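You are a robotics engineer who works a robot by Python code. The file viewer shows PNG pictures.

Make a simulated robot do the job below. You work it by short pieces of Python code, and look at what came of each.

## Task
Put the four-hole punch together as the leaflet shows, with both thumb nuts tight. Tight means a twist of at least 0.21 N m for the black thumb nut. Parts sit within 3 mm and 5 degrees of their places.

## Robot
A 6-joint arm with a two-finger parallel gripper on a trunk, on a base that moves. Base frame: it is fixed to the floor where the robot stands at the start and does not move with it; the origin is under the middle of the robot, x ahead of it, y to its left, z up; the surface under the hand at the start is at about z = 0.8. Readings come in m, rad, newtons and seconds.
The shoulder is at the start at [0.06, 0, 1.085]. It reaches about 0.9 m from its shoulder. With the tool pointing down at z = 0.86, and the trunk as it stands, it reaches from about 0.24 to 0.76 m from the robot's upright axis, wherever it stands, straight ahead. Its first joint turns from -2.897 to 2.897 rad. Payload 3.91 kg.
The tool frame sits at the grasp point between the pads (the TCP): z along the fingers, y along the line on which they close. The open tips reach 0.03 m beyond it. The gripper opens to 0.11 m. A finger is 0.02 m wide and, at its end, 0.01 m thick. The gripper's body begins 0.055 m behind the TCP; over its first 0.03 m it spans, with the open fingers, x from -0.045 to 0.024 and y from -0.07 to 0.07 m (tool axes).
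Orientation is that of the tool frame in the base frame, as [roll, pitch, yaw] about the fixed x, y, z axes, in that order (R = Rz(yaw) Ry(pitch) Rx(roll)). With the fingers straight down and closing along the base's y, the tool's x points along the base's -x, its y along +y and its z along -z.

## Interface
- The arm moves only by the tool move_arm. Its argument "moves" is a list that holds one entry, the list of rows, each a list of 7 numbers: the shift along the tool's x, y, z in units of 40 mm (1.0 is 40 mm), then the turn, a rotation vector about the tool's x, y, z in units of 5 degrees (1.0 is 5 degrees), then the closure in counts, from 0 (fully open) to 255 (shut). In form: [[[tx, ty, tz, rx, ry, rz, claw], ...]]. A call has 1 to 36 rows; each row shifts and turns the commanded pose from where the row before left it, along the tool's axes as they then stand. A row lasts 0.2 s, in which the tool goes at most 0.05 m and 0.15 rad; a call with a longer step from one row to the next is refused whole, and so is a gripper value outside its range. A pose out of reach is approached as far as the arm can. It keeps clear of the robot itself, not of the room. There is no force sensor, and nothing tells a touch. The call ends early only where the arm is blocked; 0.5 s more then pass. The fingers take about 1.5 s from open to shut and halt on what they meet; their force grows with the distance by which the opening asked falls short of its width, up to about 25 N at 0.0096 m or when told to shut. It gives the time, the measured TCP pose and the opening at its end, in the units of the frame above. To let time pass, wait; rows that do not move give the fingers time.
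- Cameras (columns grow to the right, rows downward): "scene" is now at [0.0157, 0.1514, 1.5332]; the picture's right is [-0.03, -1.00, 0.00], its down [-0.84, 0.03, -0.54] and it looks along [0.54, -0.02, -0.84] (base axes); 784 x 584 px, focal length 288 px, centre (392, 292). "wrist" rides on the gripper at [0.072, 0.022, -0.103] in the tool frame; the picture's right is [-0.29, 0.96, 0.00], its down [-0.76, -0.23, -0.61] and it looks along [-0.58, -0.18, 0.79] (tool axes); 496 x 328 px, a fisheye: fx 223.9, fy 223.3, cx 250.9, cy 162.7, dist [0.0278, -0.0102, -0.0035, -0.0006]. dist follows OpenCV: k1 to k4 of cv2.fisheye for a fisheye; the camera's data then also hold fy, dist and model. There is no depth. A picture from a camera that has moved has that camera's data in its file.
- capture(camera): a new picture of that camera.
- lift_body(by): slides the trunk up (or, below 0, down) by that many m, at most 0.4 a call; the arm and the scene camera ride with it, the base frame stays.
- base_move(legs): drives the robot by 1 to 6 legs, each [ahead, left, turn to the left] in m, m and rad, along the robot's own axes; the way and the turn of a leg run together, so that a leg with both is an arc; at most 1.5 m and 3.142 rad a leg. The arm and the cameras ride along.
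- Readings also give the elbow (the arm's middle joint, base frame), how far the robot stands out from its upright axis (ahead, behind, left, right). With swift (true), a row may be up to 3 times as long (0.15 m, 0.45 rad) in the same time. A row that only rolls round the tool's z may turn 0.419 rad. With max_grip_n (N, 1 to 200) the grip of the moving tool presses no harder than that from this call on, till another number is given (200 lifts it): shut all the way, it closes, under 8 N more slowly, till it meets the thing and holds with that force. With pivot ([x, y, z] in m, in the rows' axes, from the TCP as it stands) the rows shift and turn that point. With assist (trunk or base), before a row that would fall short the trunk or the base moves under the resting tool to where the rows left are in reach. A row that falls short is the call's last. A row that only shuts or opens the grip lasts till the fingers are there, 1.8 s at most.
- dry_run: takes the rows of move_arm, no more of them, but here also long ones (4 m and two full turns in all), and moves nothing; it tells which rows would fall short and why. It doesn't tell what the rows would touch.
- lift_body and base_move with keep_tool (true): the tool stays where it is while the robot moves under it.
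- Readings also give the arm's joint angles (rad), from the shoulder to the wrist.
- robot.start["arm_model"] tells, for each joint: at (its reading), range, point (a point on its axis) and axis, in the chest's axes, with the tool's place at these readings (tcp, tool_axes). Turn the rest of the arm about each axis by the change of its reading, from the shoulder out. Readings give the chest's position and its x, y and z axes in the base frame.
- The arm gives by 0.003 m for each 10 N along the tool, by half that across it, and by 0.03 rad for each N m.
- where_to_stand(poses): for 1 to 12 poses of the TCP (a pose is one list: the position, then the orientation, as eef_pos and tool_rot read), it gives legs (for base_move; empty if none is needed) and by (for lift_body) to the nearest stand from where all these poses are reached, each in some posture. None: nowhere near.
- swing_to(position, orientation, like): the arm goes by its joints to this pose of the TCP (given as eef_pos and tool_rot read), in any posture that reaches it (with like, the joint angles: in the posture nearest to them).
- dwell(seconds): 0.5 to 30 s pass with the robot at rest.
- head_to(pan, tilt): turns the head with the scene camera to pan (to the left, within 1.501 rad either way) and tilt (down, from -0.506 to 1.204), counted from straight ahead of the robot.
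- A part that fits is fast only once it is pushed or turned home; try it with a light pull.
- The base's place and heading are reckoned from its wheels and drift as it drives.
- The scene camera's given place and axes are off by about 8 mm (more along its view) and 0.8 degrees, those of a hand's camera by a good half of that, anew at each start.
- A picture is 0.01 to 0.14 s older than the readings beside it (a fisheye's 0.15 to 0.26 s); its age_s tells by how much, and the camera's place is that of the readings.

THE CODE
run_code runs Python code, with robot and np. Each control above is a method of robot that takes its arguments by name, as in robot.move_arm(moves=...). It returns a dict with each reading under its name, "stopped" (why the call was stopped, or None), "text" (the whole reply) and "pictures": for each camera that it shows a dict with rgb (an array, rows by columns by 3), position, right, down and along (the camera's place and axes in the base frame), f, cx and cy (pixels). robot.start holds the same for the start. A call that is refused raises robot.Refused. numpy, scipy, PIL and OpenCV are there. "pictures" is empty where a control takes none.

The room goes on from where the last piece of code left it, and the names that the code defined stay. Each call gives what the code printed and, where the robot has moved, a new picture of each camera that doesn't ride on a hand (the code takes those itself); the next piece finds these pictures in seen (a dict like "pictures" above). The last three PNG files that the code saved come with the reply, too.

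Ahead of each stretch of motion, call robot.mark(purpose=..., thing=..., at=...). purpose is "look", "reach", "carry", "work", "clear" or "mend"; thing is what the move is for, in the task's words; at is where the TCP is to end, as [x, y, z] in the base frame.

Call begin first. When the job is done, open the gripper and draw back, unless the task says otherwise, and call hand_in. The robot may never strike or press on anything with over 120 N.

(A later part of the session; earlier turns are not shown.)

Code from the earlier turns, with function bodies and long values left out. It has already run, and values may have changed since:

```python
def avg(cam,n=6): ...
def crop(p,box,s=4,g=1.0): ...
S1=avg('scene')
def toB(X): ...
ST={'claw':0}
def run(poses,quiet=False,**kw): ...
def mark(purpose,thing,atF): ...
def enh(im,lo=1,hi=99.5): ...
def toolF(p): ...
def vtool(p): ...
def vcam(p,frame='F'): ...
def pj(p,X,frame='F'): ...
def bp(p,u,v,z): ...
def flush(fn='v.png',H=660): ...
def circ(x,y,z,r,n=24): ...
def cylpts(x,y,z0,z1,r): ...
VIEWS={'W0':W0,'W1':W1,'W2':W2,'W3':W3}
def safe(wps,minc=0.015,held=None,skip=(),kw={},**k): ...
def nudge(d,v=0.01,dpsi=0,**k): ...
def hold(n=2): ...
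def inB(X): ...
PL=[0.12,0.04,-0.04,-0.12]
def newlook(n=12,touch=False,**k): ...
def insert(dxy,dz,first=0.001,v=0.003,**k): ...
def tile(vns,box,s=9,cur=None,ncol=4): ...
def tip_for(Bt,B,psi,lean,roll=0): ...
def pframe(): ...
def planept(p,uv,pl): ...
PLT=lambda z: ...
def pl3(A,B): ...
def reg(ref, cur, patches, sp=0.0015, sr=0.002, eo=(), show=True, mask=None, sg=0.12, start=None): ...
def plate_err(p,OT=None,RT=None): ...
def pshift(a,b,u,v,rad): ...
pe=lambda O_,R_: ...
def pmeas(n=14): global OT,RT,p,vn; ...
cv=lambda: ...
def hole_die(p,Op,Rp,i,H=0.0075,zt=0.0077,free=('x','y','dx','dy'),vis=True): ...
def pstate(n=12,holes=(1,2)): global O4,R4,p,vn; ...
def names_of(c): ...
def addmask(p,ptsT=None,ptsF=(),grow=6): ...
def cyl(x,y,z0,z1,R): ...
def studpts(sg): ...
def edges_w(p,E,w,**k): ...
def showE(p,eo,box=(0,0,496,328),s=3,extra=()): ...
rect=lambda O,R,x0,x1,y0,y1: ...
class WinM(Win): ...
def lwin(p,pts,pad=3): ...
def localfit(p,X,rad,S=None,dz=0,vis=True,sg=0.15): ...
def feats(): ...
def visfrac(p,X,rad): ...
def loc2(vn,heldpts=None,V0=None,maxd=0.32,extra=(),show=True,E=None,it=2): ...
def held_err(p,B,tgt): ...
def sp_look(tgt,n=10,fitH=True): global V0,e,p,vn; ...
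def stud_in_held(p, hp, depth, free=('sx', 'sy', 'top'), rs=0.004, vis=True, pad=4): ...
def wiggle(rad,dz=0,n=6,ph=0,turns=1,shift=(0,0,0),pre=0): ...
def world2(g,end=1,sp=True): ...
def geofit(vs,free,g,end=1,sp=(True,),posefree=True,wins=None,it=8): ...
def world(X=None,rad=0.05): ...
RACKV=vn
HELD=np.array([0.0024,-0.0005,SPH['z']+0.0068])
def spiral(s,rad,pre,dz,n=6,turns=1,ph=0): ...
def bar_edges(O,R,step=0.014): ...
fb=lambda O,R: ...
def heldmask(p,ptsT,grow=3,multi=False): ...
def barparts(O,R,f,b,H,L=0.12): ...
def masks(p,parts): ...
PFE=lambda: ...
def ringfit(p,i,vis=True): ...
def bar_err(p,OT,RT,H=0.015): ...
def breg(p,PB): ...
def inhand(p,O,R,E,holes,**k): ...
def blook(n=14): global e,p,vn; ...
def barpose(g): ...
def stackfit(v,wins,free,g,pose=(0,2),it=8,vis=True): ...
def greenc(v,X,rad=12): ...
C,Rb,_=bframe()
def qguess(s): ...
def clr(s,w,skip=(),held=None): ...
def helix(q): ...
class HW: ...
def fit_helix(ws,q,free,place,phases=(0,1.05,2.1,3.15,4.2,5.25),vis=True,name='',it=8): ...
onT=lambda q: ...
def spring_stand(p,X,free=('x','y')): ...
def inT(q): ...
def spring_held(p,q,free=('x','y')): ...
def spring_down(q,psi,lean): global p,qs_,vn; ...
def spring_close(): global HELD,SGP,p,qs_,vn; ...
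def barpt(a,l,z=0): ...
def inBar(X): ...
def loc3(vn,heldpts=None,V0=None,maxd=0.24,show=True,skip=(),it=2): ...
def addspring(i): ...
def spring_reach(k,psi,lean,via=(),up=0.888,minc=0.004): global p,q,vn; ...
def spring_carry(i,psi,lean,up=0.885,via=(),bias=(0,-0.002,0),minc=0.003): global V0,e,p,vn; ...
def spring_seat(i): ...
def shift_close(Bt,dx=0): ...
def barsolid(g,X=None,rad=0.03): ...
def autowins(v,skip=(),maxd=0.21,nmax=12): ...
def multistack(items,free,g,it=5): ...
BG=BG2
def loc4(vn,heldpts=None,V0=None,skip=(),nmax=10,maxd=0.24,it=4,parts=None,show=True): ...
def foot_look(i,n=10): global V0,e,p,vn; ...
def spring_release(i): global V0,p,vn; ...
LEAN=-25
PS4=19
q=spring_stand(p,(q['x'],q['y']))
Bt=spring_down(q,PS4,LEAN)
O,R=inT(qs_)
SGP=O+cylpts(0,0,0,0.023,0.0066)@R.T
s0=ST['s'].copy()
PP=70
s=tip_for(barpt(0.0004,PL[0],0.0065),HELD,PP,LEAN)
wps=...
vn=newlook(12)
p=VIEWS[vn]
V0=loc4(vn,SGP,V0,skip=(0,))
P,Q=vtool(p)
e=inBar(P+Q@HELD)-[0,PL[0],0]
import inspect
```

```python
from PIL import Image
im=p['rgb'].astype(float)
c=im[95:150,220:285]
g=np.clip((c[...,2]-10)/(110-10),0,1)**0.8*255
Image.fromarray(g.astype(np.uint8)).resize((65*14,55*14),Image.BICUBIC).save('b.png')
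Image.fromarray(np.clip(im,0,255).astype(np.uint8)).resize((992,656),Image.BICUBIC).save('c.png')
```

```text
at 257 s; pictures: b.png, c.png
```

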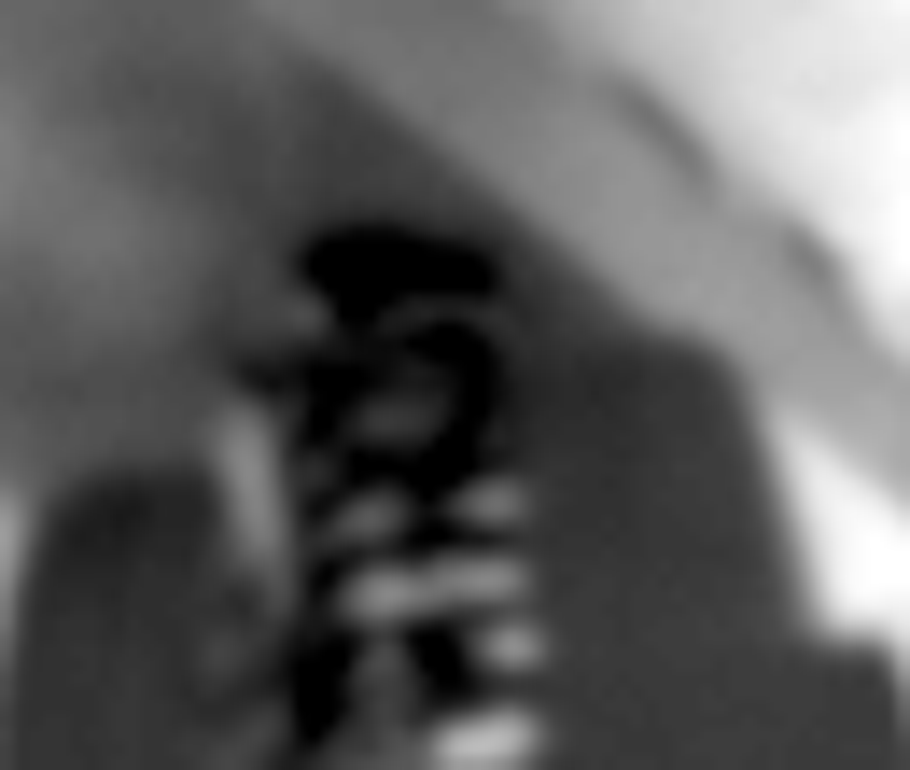

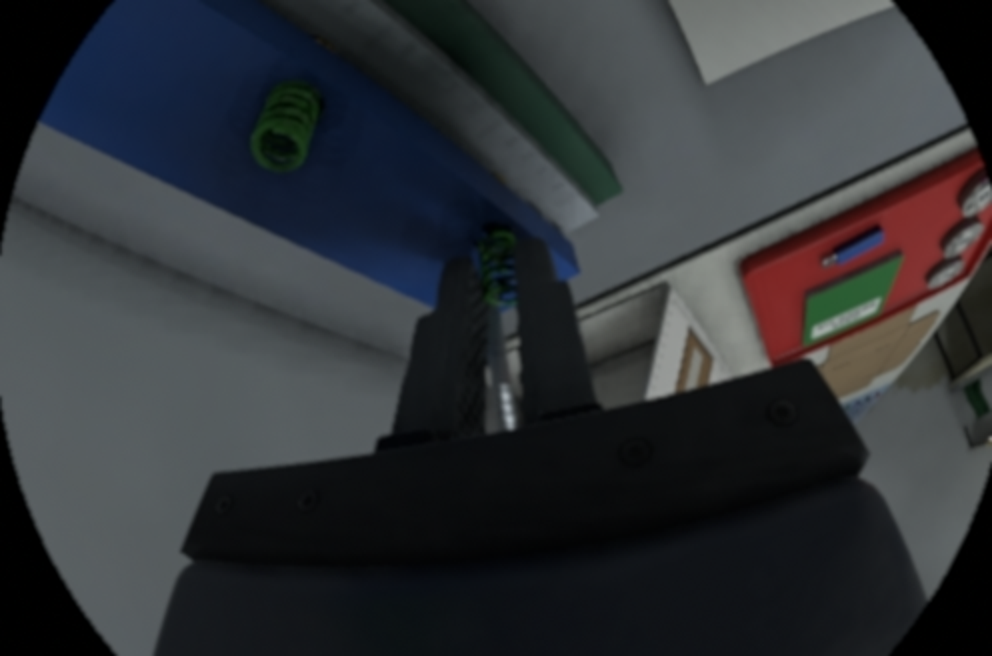

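```python
insert((Rb@[0.0003,-0.0011,0])[:2],e[2]+0.003,first=0.0005,v=0.002);foot_look(0)
```

```text
W130 corr [ 1.39  1.93 -1.37] n 6 1 rms 0.89 tip-cmd [-0.99 -1.05  1.59]
foot-bore [-1.84  0.79 -1.45]
at 258 s; pictures: scene, a.png
```

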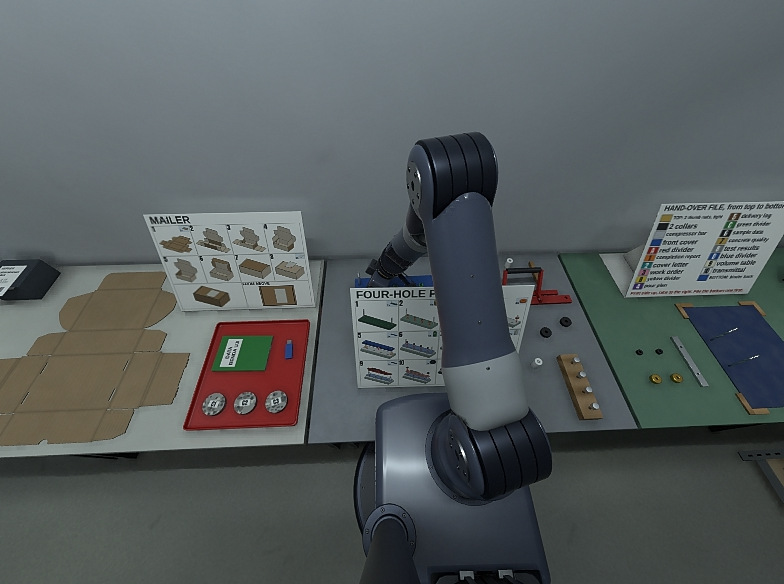

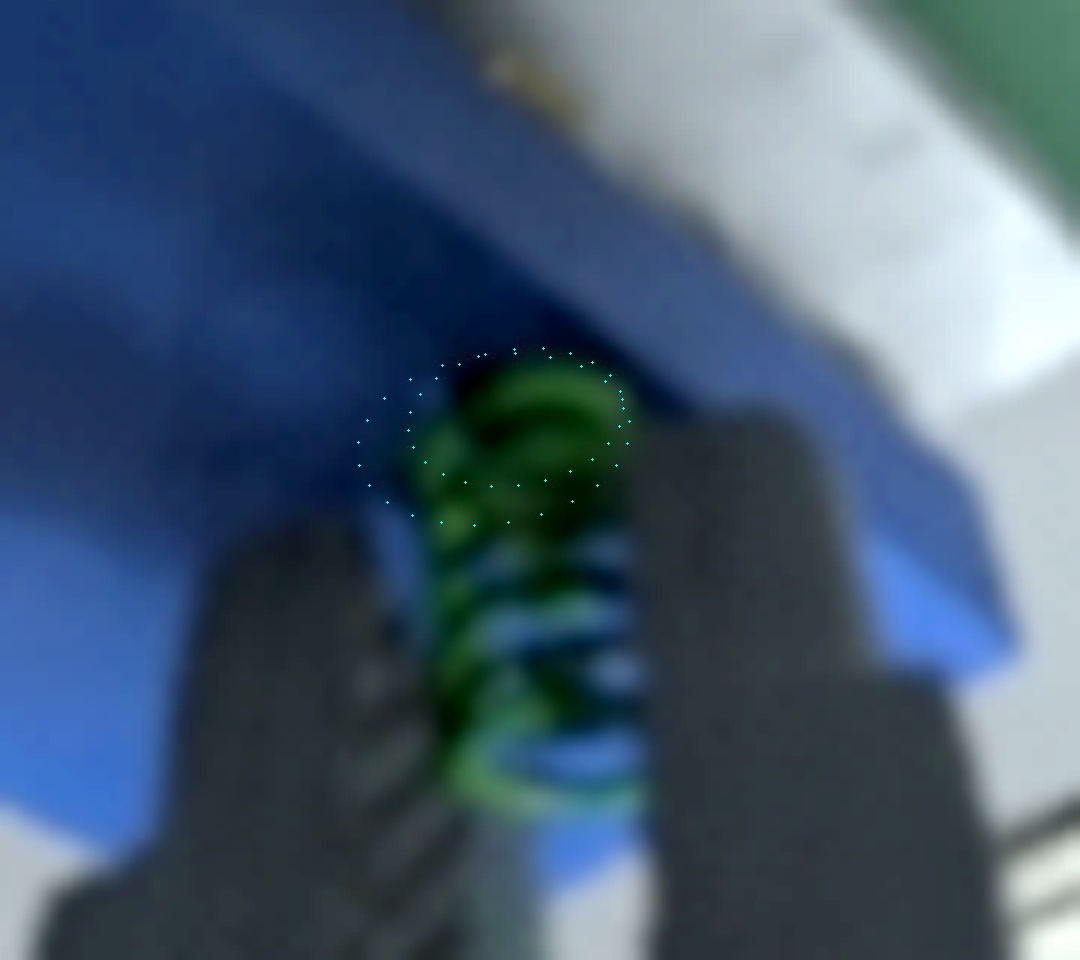

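```python
insert((Rb@[0.001,-0.0003,0])[:2],0.0018,first=0.0003,v=0.002);foot_look(0)
```

```text
W131 corr [ 0.96  0.14 -0.86] n 6 1 rms 0.77 tip-cmd [-1.71 -1.51  3.22]
foot-bore [-1.59  0.12 -1.61]
at 259 s; pictures: scene, a.png
```

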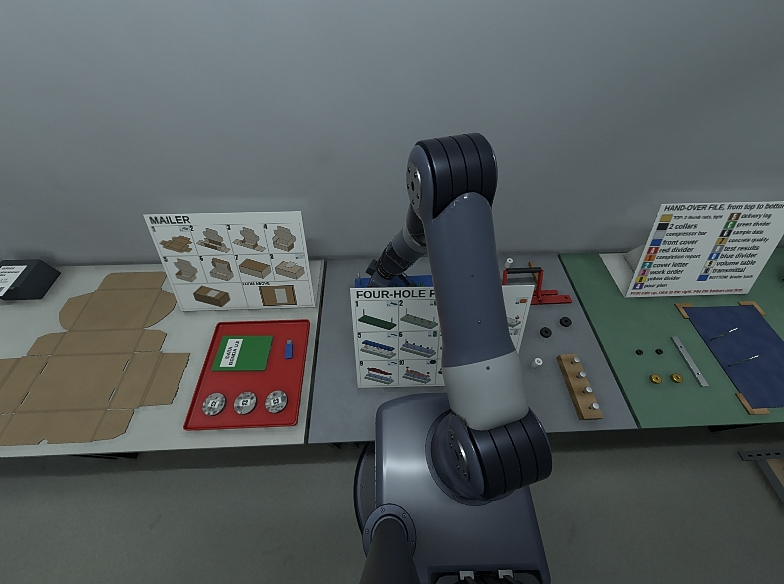

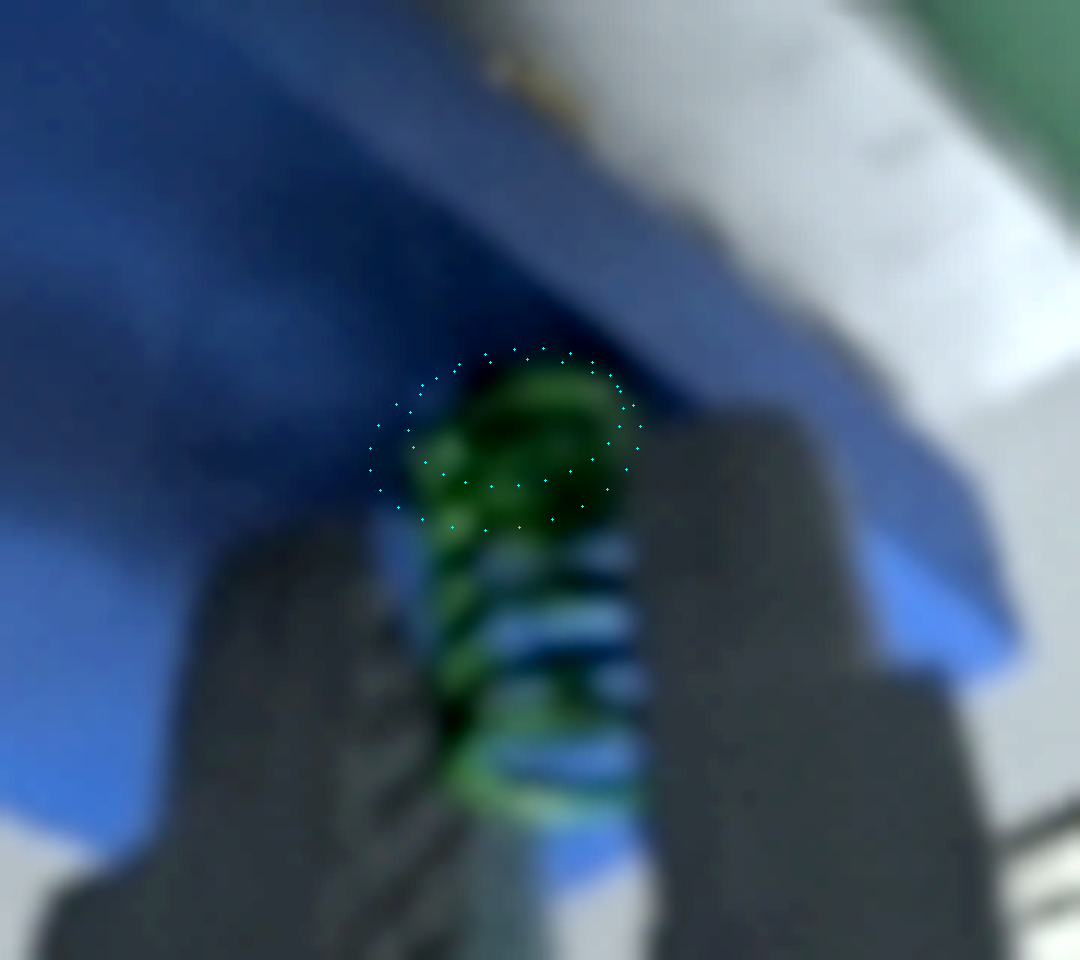

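```python
mark('mend','green spring',barpt(0,PL[0],0.012))
nudge(Rb@[0,0.0012,0.0042],v=0.006,quiet=True);run(hold(1),quiet=True);foot_look(0)
```

```text
W132 corr [ 0.88  0.53 -2.52] n 6 1 rms 0.73 tip-cmd [-0.35 -1.08 -0.89]
foot-bore [-0.19  1.63 -1.53]
at 260 s; pictures: scene, a.png
```

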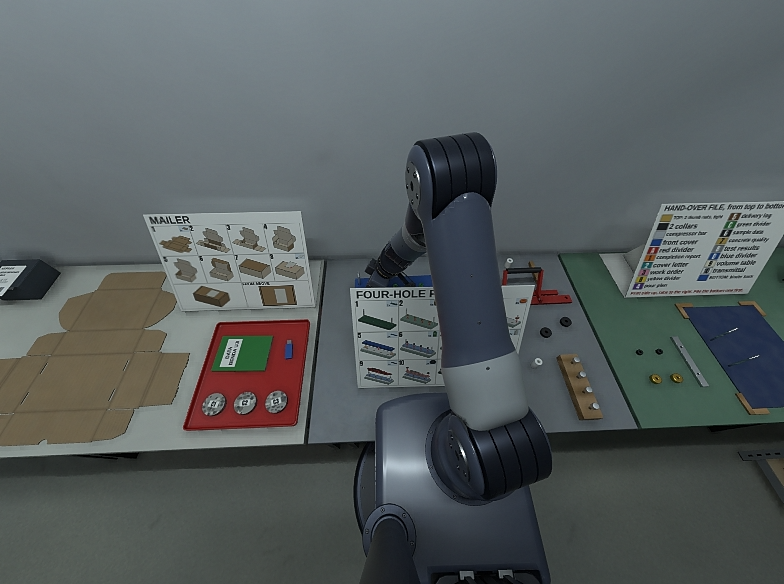

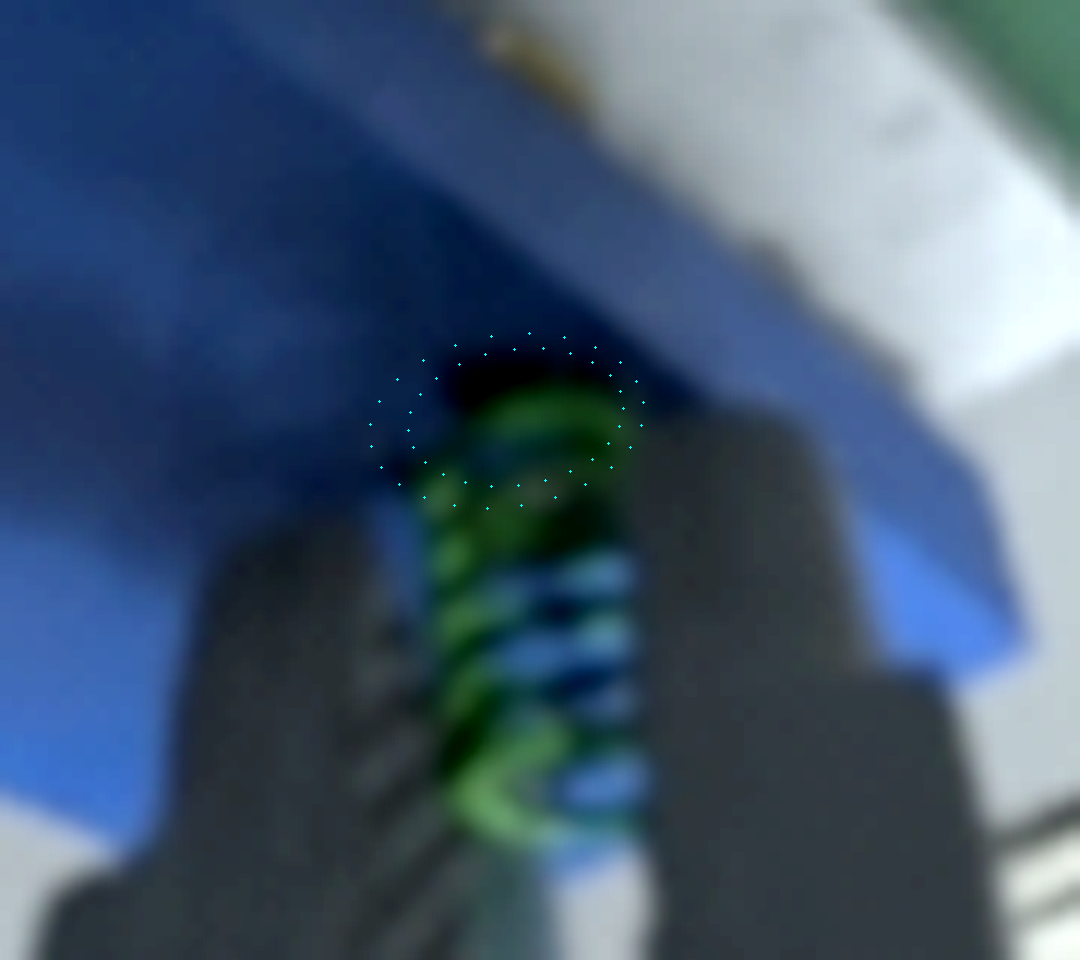

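```python
P,Q=vtool(p);up=Q.T@np.array([0,0,1.])
HELD=HELD+up*0.0025;SGP=SGP+up*0.0025;qs_=np.array(qs_,float).copy();print(qs_, inT(qs_)[0])
lowc=min((Q@np.array([x,0,0.03]))[2] for x in(-0.01,0.01))-(Q@HELD)[2];print('finger corner above foot',lowc)
def foot_look2(i,n=10):
    global vn,p,V0,e
    vn=newlook(n);p=VIEWS[vn];V0=loc4(vn,SGP,V0,skip=(i,));P,Q=vtool(p);e=inBar(P+Q@HELD)-[0.0006,PL[i],0];print('foot-bore',(e*1000).round(2))
    showE(p,[],(205,85,295,165),12,[circ(*barpt(0,PL[i]),0.0079),circ(*(P+Q@HELD),0.0063)]).save('a.png')
mark('carry','green spring',barpt(0,PL[0],0.008))
insert((Rb@[0.0004,-0.0001,0])[:2],0.0042,first=0.0005,v=0.002);foot_look2(0)
```

```text
Traceback (most recent call last):
  File "code189", line 2, in <module>
    HELD=HELD+up*0.0025;SGP=SGP+up*0.0025;qs_=np.array(qs_,float).copy();print(qs_, inT(qs_)[0])
                                              ~~~~~~~~^^^^^^^^^^^
TypeError: float() argument must be a string or a real number, not 'dict'
at 260 s; pictures: none, as the robot has not moved
```

```python
print(HELD,qs_)
lowc=min((Q@np.array([x,0,0.03]))[2] for x in(-0.01,0.01))-(Q@HELD)[2];print('finger corner above foot',lowc)
def foot_look2(i,n=10):
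    global vn,p,V0,e
    vn=newlook(n);p=VIEWS[vn];V0=loc4(vn,SGP,V0,skip=(i,));P,Q=vtool(p);e=inBar(P+Q@HELD)-[0.0006,PL[i],0];print('foot-bore',(e*1000).round(2))
    showE(p,[],(205,85,295,165),12,[circ(*barpt(0,PL[i]),0.0079),circ(*(P+Q@HELD),0.0063)]).save('a.png')
mark('carry','green spring',barpt(0,PL[0],0.008))
insert((Rb@[0.0004,-0.0001,0])[:2],0.0042,first=0.0005,v=0.002);foot_look2(0)
```

```text
[ 0.0036 -0.0004  0.0393] {'N': 6.0, 'w': 0.0008, 'Rm': 0.00545, 'h': 0.0229, 'ph': 0.0, 'lean': -25, 'x': np.float64(0.004669665575892314), 'y': -0.0004, 'z': np.float64(0.04152441717401892), 'rms': np.float64(1.5125422796751213)}
finger corner above foot 0.005633528829847995
W133 corr [ 1.01  1.28 -2.63] n 6 1 rms 0.78 tip-cmd [-0.16 -1.15 -0.59]
foot-bore [ 0.39  1.43 -2.93]
at 261 s; pictures: scene, a.png
```

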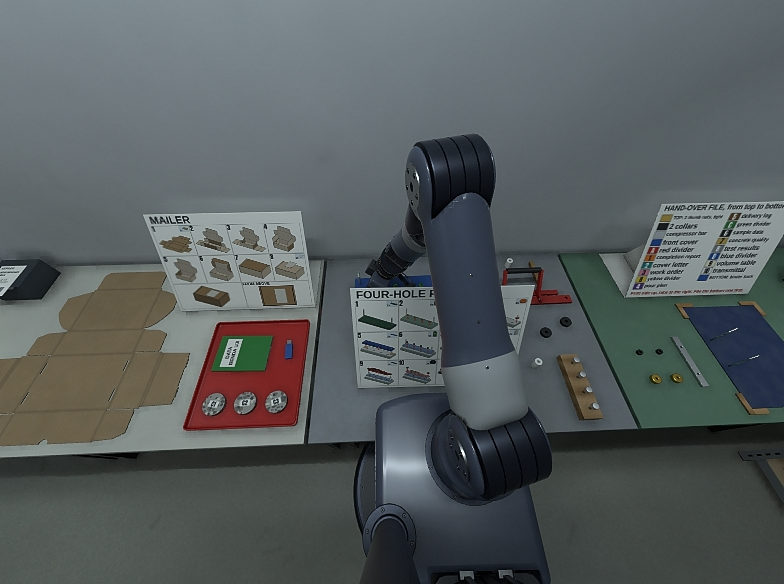

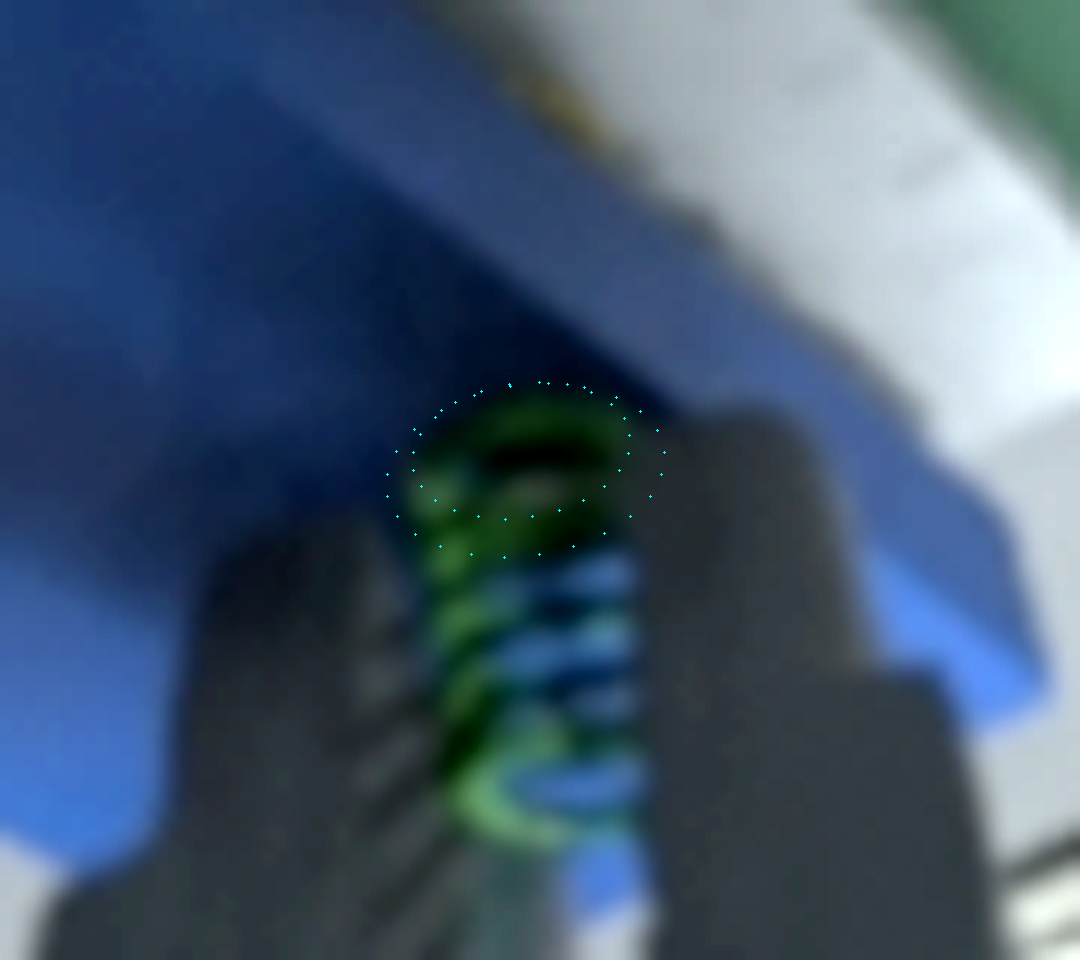

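```python
insert([0,0],0.0008,first=0.0008);spring_release(0)
```

```text
at 263 s; pictures: scene, b.png
```

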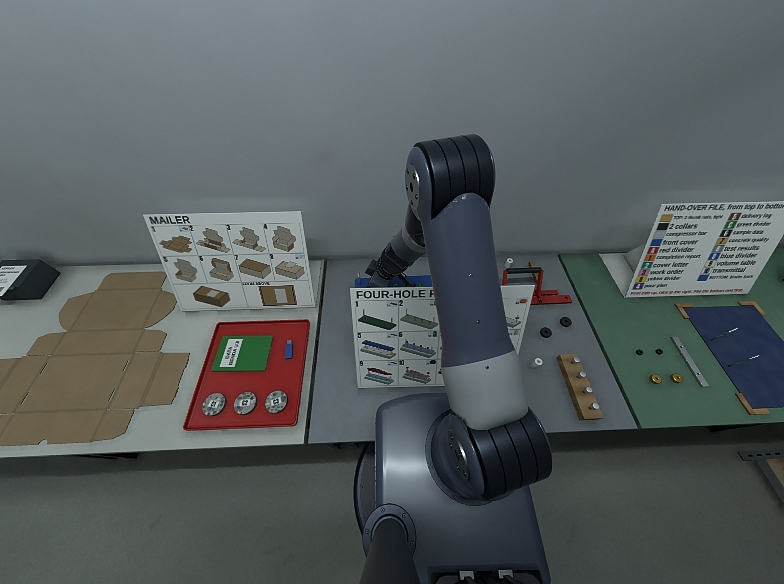

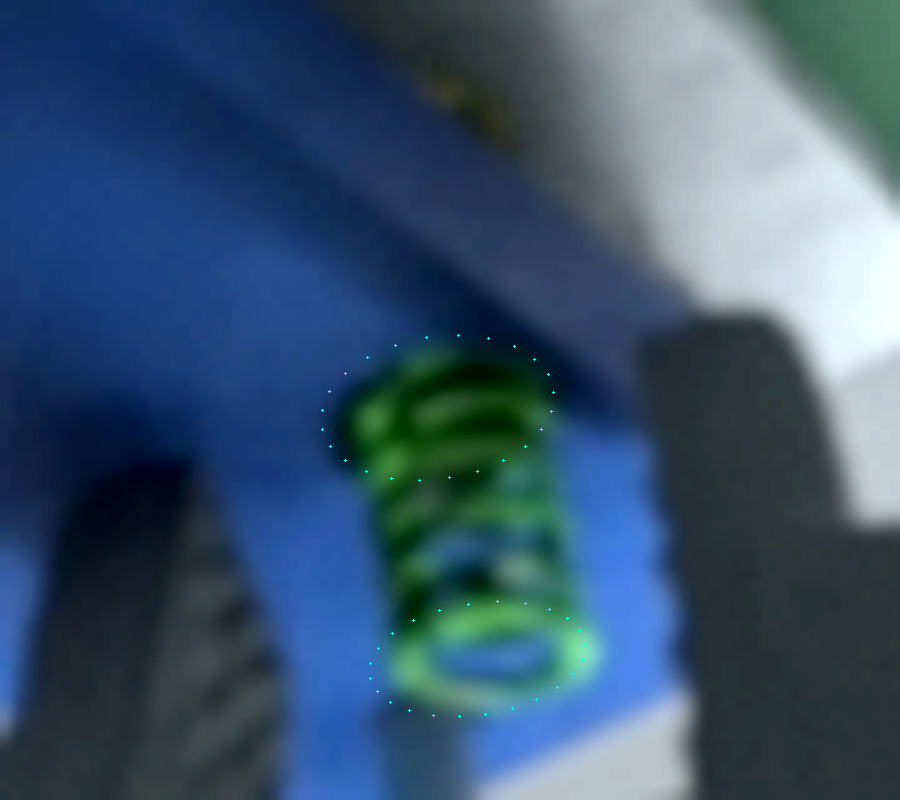

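```python
sc=avg('scene') if True else None
print(type(sc), sc.keys() if isinstance(sc,dict) else '')
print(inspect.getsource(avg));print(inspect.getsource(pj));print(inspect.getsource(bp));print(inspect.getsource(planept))
enh(crop(sc,(490,250,630,430),6)).save('a.png')
pv=VIEWS[RACKV] if isinstance(RACKV,str) else RACKV
enh(crop(pv,(0,0,496,328),2.4)).save('b.png')
print(toolF(pv)[0])
```

```text
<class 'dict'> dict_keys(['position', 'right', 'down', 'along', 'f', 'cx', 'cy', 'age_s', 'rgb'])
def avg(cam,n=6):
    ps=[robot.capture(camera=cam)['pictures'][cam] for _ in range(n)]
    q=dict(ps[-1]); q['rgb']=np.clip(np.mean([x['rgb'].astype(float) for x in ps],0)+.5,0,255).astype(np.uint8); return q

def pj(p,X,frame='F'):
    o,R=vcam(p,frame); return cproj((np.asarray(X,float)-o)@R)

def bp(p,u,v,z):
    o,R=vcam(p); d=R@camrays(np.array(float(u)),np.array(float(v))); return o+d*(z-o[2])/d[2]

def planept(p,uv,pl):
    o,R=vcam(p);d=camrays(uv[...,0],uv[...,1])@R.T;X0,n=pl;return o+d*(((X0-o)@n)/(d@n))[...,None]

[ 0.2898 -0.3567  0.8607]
at 263 s; pictures: a.png, b.png
```

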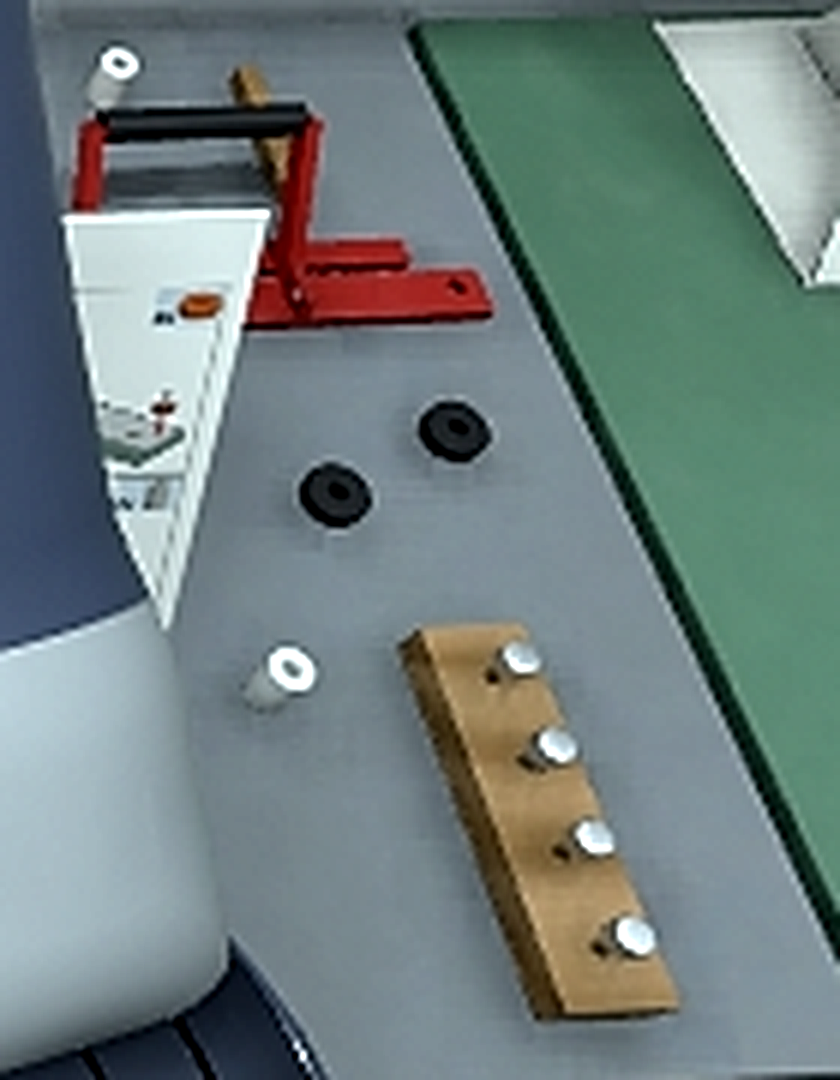

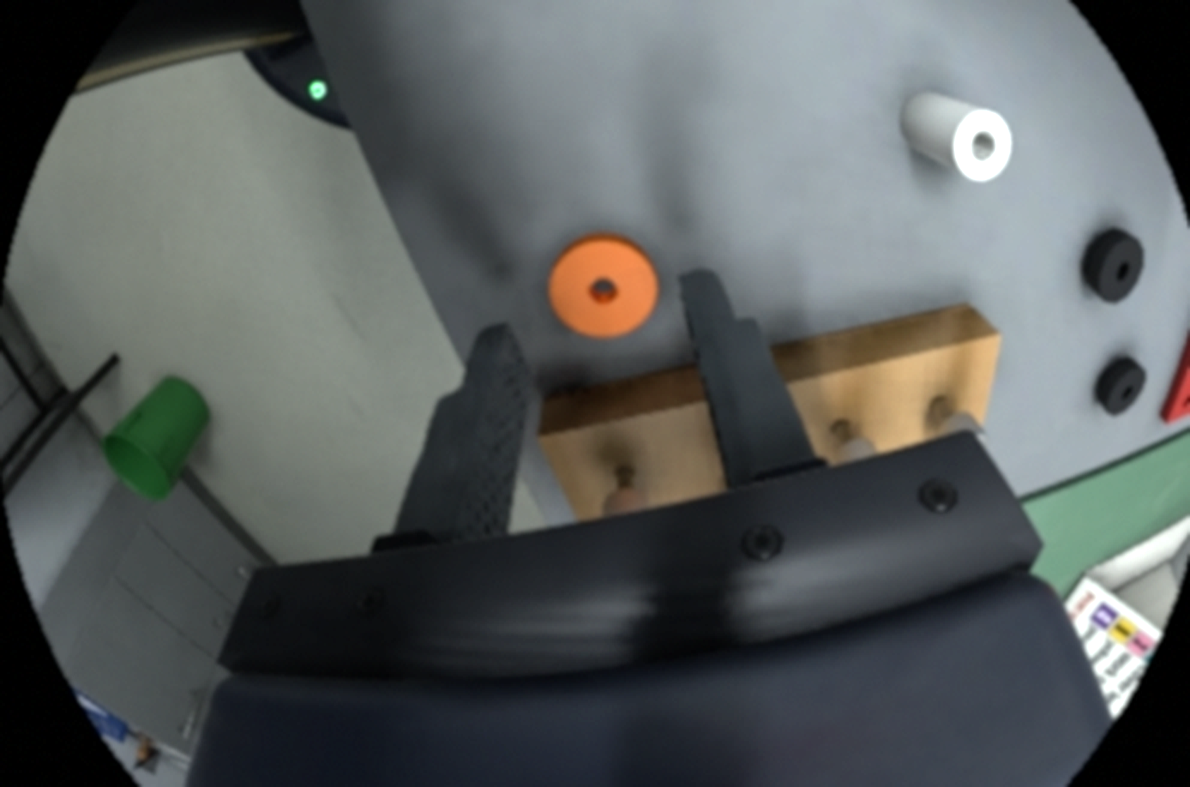

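```python
ims=[Image.fromarray(globals()[k]['rgb']).resize((392,292) if k[0]=='S' else (392,260)) for k in ['S0','S1','S2','S3','S5','W0','W1','W2','W3']]
T=Image.new('RGB',(392*3,292*3))
for i,im in enumerate(ims): T.paste(im,(392*(i%3),292*(i//3)))
T.save('a.png')
```

```text
at 263 s; pictures: a.png
```

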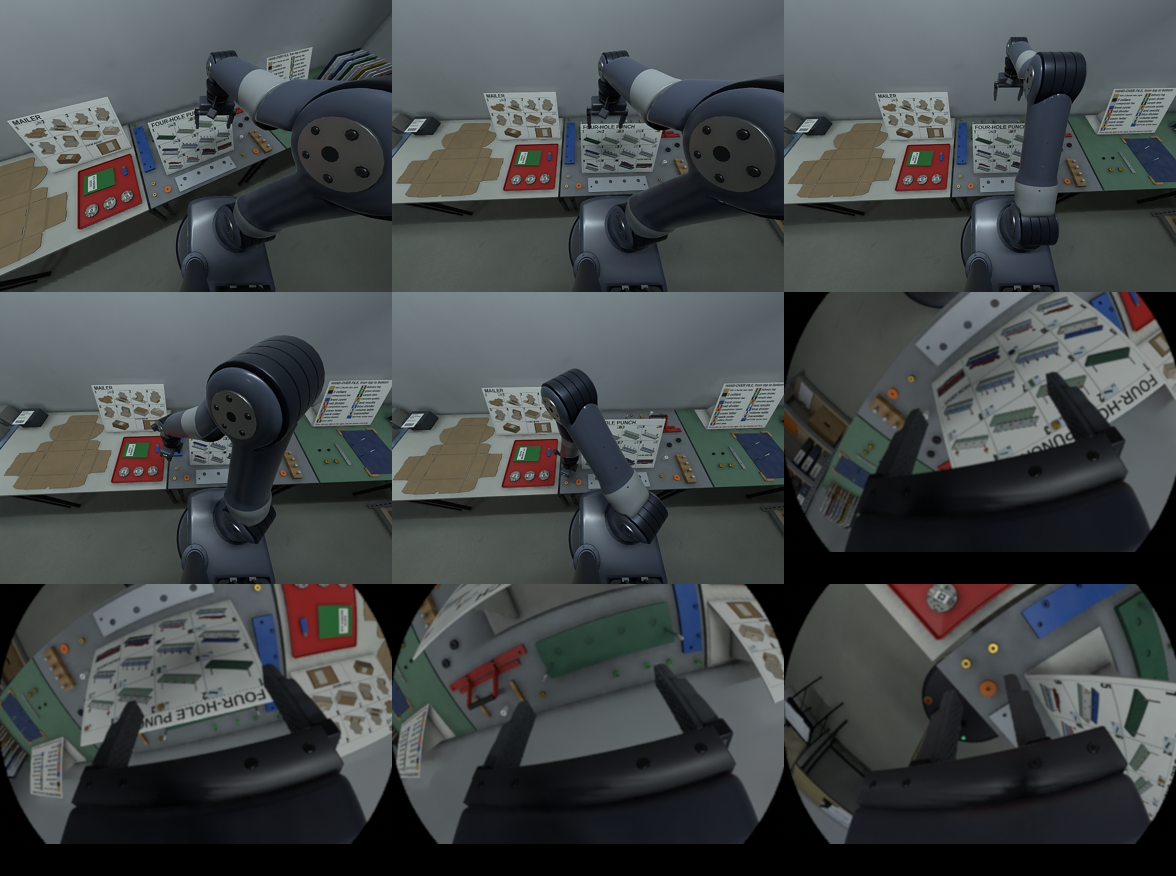

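```python
enh(crop(S1,(370,245,540,350),7)).save('a.png')
enh(crop(sc,(345,280,460,395),9)).save('b.png')
print([(k,np.round(toolF(v)[0],3).tolist()) for k,v in VIEWS.items() if toolF(v)[0][0]<0.45])
```

```text
[('W0', [0.338, -0.054, 1.136]), ('W1', [0.39, 0.079, 1.197]), ('W3', [0.317, 0.254, 1.03]), ('W4', [0.332, 0.251, 0.888]), ('W5', [0.328, 0.249, 0.853]), ('W5b', [0.328, 0.249, 0.853]), ('W6', [0.268, 0.263, 0.854]), ('W7', [0.271, 0.261, 0.834]), ('W15', [0.358, 0.212, 0.862]), ('W16', [0.359, 0.212, 0.832]), ('W37', [0.302, -0.28, 0.867]), ('W38', [0.299, -0.278, 0.841]), ('W44', [0.281, -0.031, 0.869]), ('W45', [0.283, -0.023, 0.833]), ('W46', [0.283, -0.024, 0.833]), ('W47', [0.281, -0.022, 0.867]), ('W66', [0.271, 0.195, 0.865]), ('W67', [0.277, 0.192, 0.831]), ('W68', [0.276, 0.192, 0.831]), ('W79', [0.29, -0.357, 0.861]), ('W80', [0.291, -0.361, 0.836]), ('W81', [0.291, -0.36, 0.835])]
at 263 s; pictures: a.png, b.png
```

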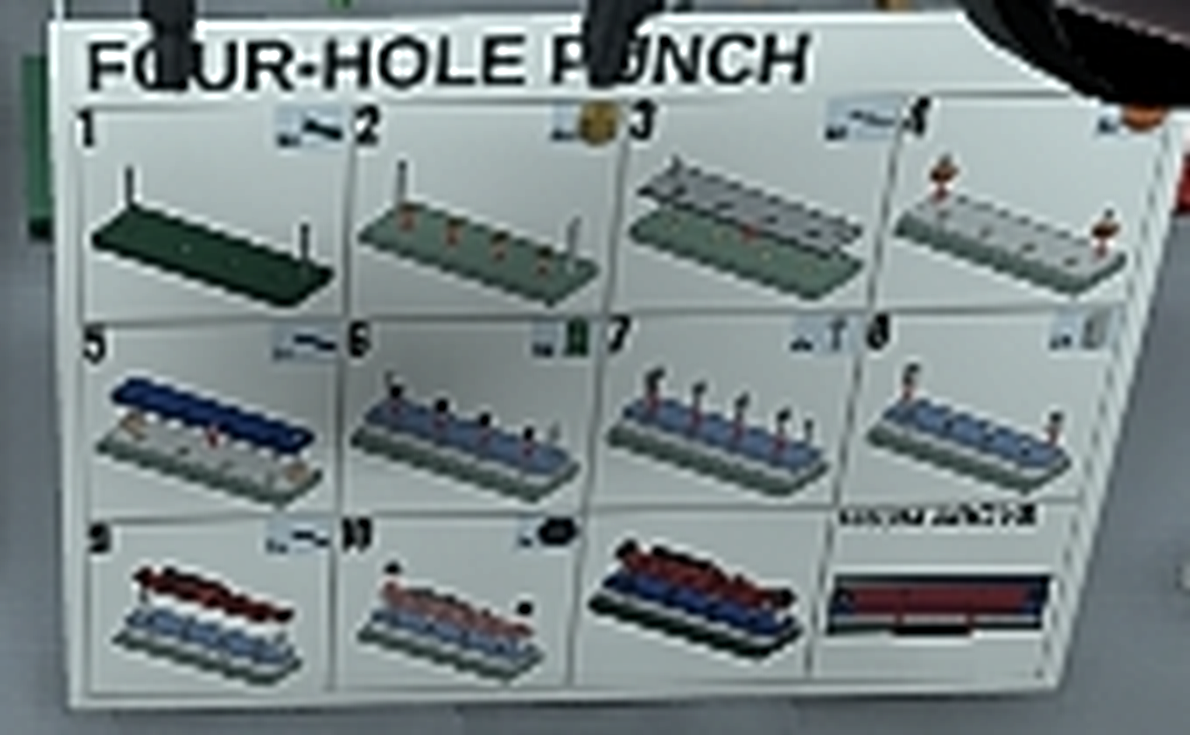

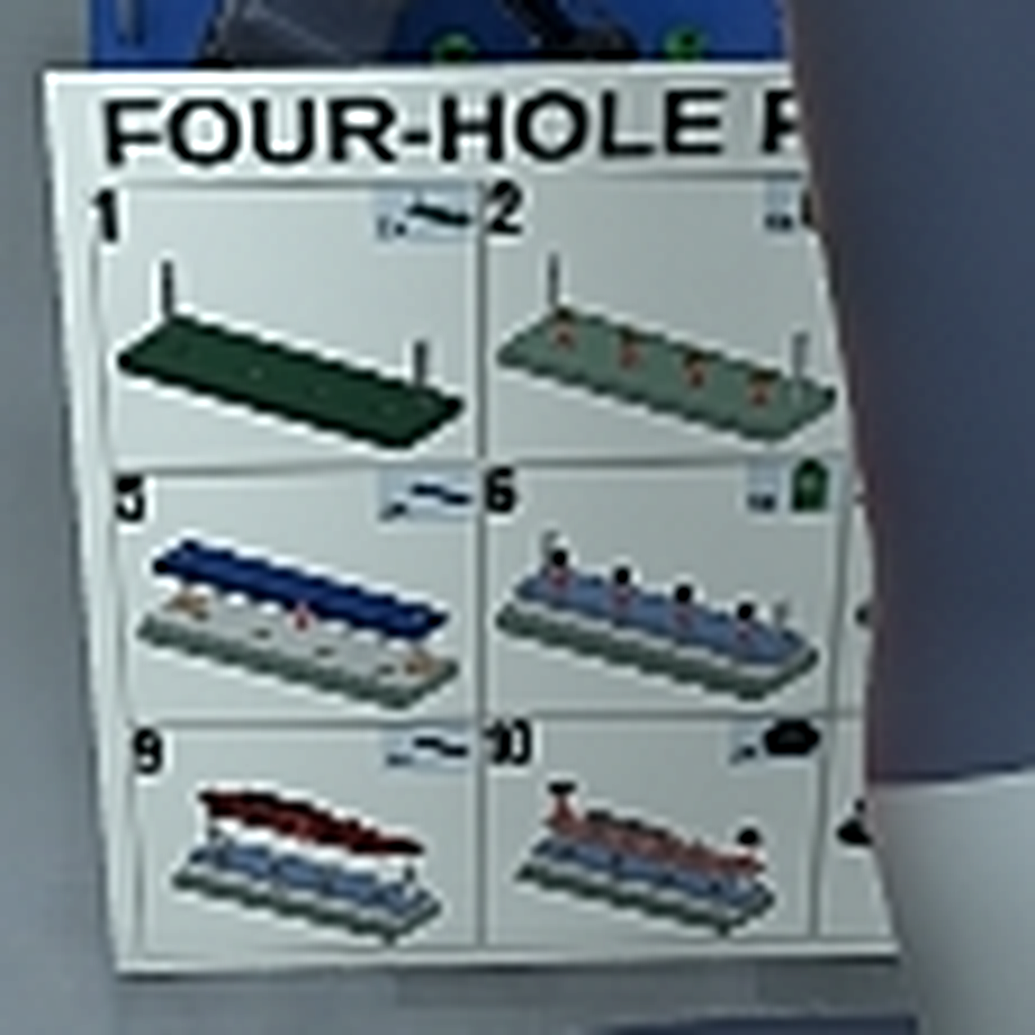

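```python
out=[]
for k,v in VIEWS.items():
    X=np.array([[0.27,-0.42,0.86],[0.41,-0.42,0.86]]);u=pj(v,X);o,R=vcam(v)
    d=np.linalg.norm(X-o,axis=1)
    if ((u[:,0]>10)&(u[:,0]<486)&(u[:,1]>5)&(u[:,1]<215)).all() and (((X-o)@R)[:,2]>0).all(): out.append((k,d.round(2).tolist(),u.round(0).tolist()))
for o in out: print(o)
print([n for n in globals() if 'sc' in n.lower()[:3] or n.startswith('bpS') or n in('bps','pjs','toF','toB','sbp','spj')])
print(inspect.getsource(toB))
```

```text
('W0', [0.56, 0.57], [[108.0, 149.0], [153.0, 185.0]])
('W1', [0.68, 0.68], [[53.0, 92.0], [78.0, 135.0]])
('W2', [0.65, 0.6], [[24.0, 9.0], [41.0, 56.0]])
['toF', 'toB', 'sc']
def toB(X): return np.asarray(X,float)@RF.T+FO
at 263 s; pictures: none, as the robot has not moved
```

```python
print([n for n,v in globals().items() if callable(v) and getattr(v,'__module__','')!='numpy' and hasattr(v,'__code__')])
tile([enh(crop(VIEWS[k],(0,0,496,328),1.2)) for k in ['W37','W38','W44','W79','W80','W81']],2).save('a.png') if 'tile' in globals() else None
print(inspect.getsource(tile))
```

```text
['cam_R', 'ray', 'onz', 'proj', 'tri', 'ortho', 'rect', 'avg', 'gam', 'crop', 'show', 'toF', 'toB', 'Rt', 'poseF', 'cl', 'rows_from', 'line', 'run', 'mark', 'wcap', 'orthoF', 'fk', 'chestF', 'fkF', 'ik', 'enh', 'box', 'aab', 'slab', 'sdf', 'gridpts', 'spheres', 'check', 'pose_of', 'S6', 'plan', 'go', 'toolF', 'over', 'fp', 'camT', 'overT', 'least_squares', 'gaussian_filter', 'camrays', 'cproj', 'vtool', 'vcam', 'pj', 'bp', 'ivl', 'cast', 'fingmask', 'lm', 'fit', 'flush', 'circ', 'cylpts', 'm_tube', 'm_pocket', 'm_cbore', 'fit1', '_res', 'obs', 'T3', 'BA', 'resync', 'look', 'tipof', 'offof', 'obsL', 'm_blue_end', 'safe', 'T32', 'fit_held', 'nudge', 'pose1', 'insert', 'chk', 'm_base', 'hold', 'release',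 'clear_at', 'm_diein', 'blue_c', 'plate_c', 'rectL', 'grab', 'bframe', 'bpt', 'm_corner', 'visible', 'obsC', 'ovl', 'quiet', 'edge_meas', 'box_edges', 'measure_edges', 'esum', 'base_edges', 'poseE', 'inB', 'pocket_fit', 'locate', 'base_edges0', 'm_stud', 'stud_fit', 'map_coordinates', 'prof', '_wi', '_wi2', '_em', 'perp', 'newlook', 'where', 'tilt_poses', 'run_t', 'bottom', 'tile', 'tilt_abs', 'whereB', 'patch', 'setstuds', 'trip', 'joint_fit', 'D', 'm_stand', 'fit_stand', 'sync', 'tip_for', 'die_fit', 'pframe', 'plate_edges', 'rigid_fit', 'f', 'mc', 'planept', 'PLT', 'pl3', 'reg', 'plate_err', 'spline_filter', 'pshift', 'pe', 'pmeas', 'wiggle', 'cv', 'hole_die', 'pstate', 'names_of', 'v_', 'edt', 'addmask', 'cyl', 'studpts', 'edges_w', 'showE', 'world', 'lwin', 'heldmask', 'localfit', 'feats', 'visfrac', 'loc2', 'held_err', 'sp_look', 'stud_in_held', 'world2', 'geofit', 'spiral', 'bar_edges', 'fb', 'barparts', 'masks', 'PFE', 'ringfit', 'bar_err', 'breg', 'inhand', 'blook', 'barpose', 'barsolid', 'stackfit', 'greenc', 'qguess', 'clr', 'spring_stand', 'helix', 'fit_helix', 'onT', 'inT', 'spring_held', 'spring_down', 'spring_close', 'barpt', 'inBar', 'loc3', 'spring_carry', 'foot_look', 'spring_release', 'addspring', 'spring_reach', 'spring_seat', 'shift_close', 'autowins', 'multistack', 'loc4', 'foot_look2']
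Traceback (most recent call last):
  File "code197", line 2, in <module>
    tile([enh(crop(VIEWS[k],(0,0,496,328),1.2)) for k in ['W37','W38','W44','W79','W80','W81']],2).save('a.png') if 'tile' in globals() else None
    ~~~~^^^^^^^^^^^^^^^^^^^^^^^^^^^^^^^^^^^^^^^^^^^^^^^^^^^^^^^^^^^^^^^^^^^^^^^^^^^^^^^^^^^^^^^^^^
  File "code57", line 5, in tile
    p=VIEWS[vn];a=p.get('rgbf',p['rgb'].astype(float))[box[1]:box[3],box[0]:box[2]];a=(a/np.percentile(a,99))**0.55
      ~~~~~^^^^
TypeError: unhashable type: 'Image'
at 263 s; pictures: none, as the robot has not moved
```

```python
def sheet(ims,nc):
    w=max(i.width for i in ims);h=max(i.height for i in ims);T=Image.new('RGB',(w*nc,h*((len(ims)+nc-1)//nc)))
    for i,im in enumerate(ims): T.paste(im,(w*(i%nc),h*(i//nc)))
    return T
sheet([enh(crop(VIEWS[k],(0,0,496,328),1.25)) for k in ['W37','W38','W44','W79','W80','W81']],2).save('a.png')
```

```text
at 263 s; pictures: a.png
```

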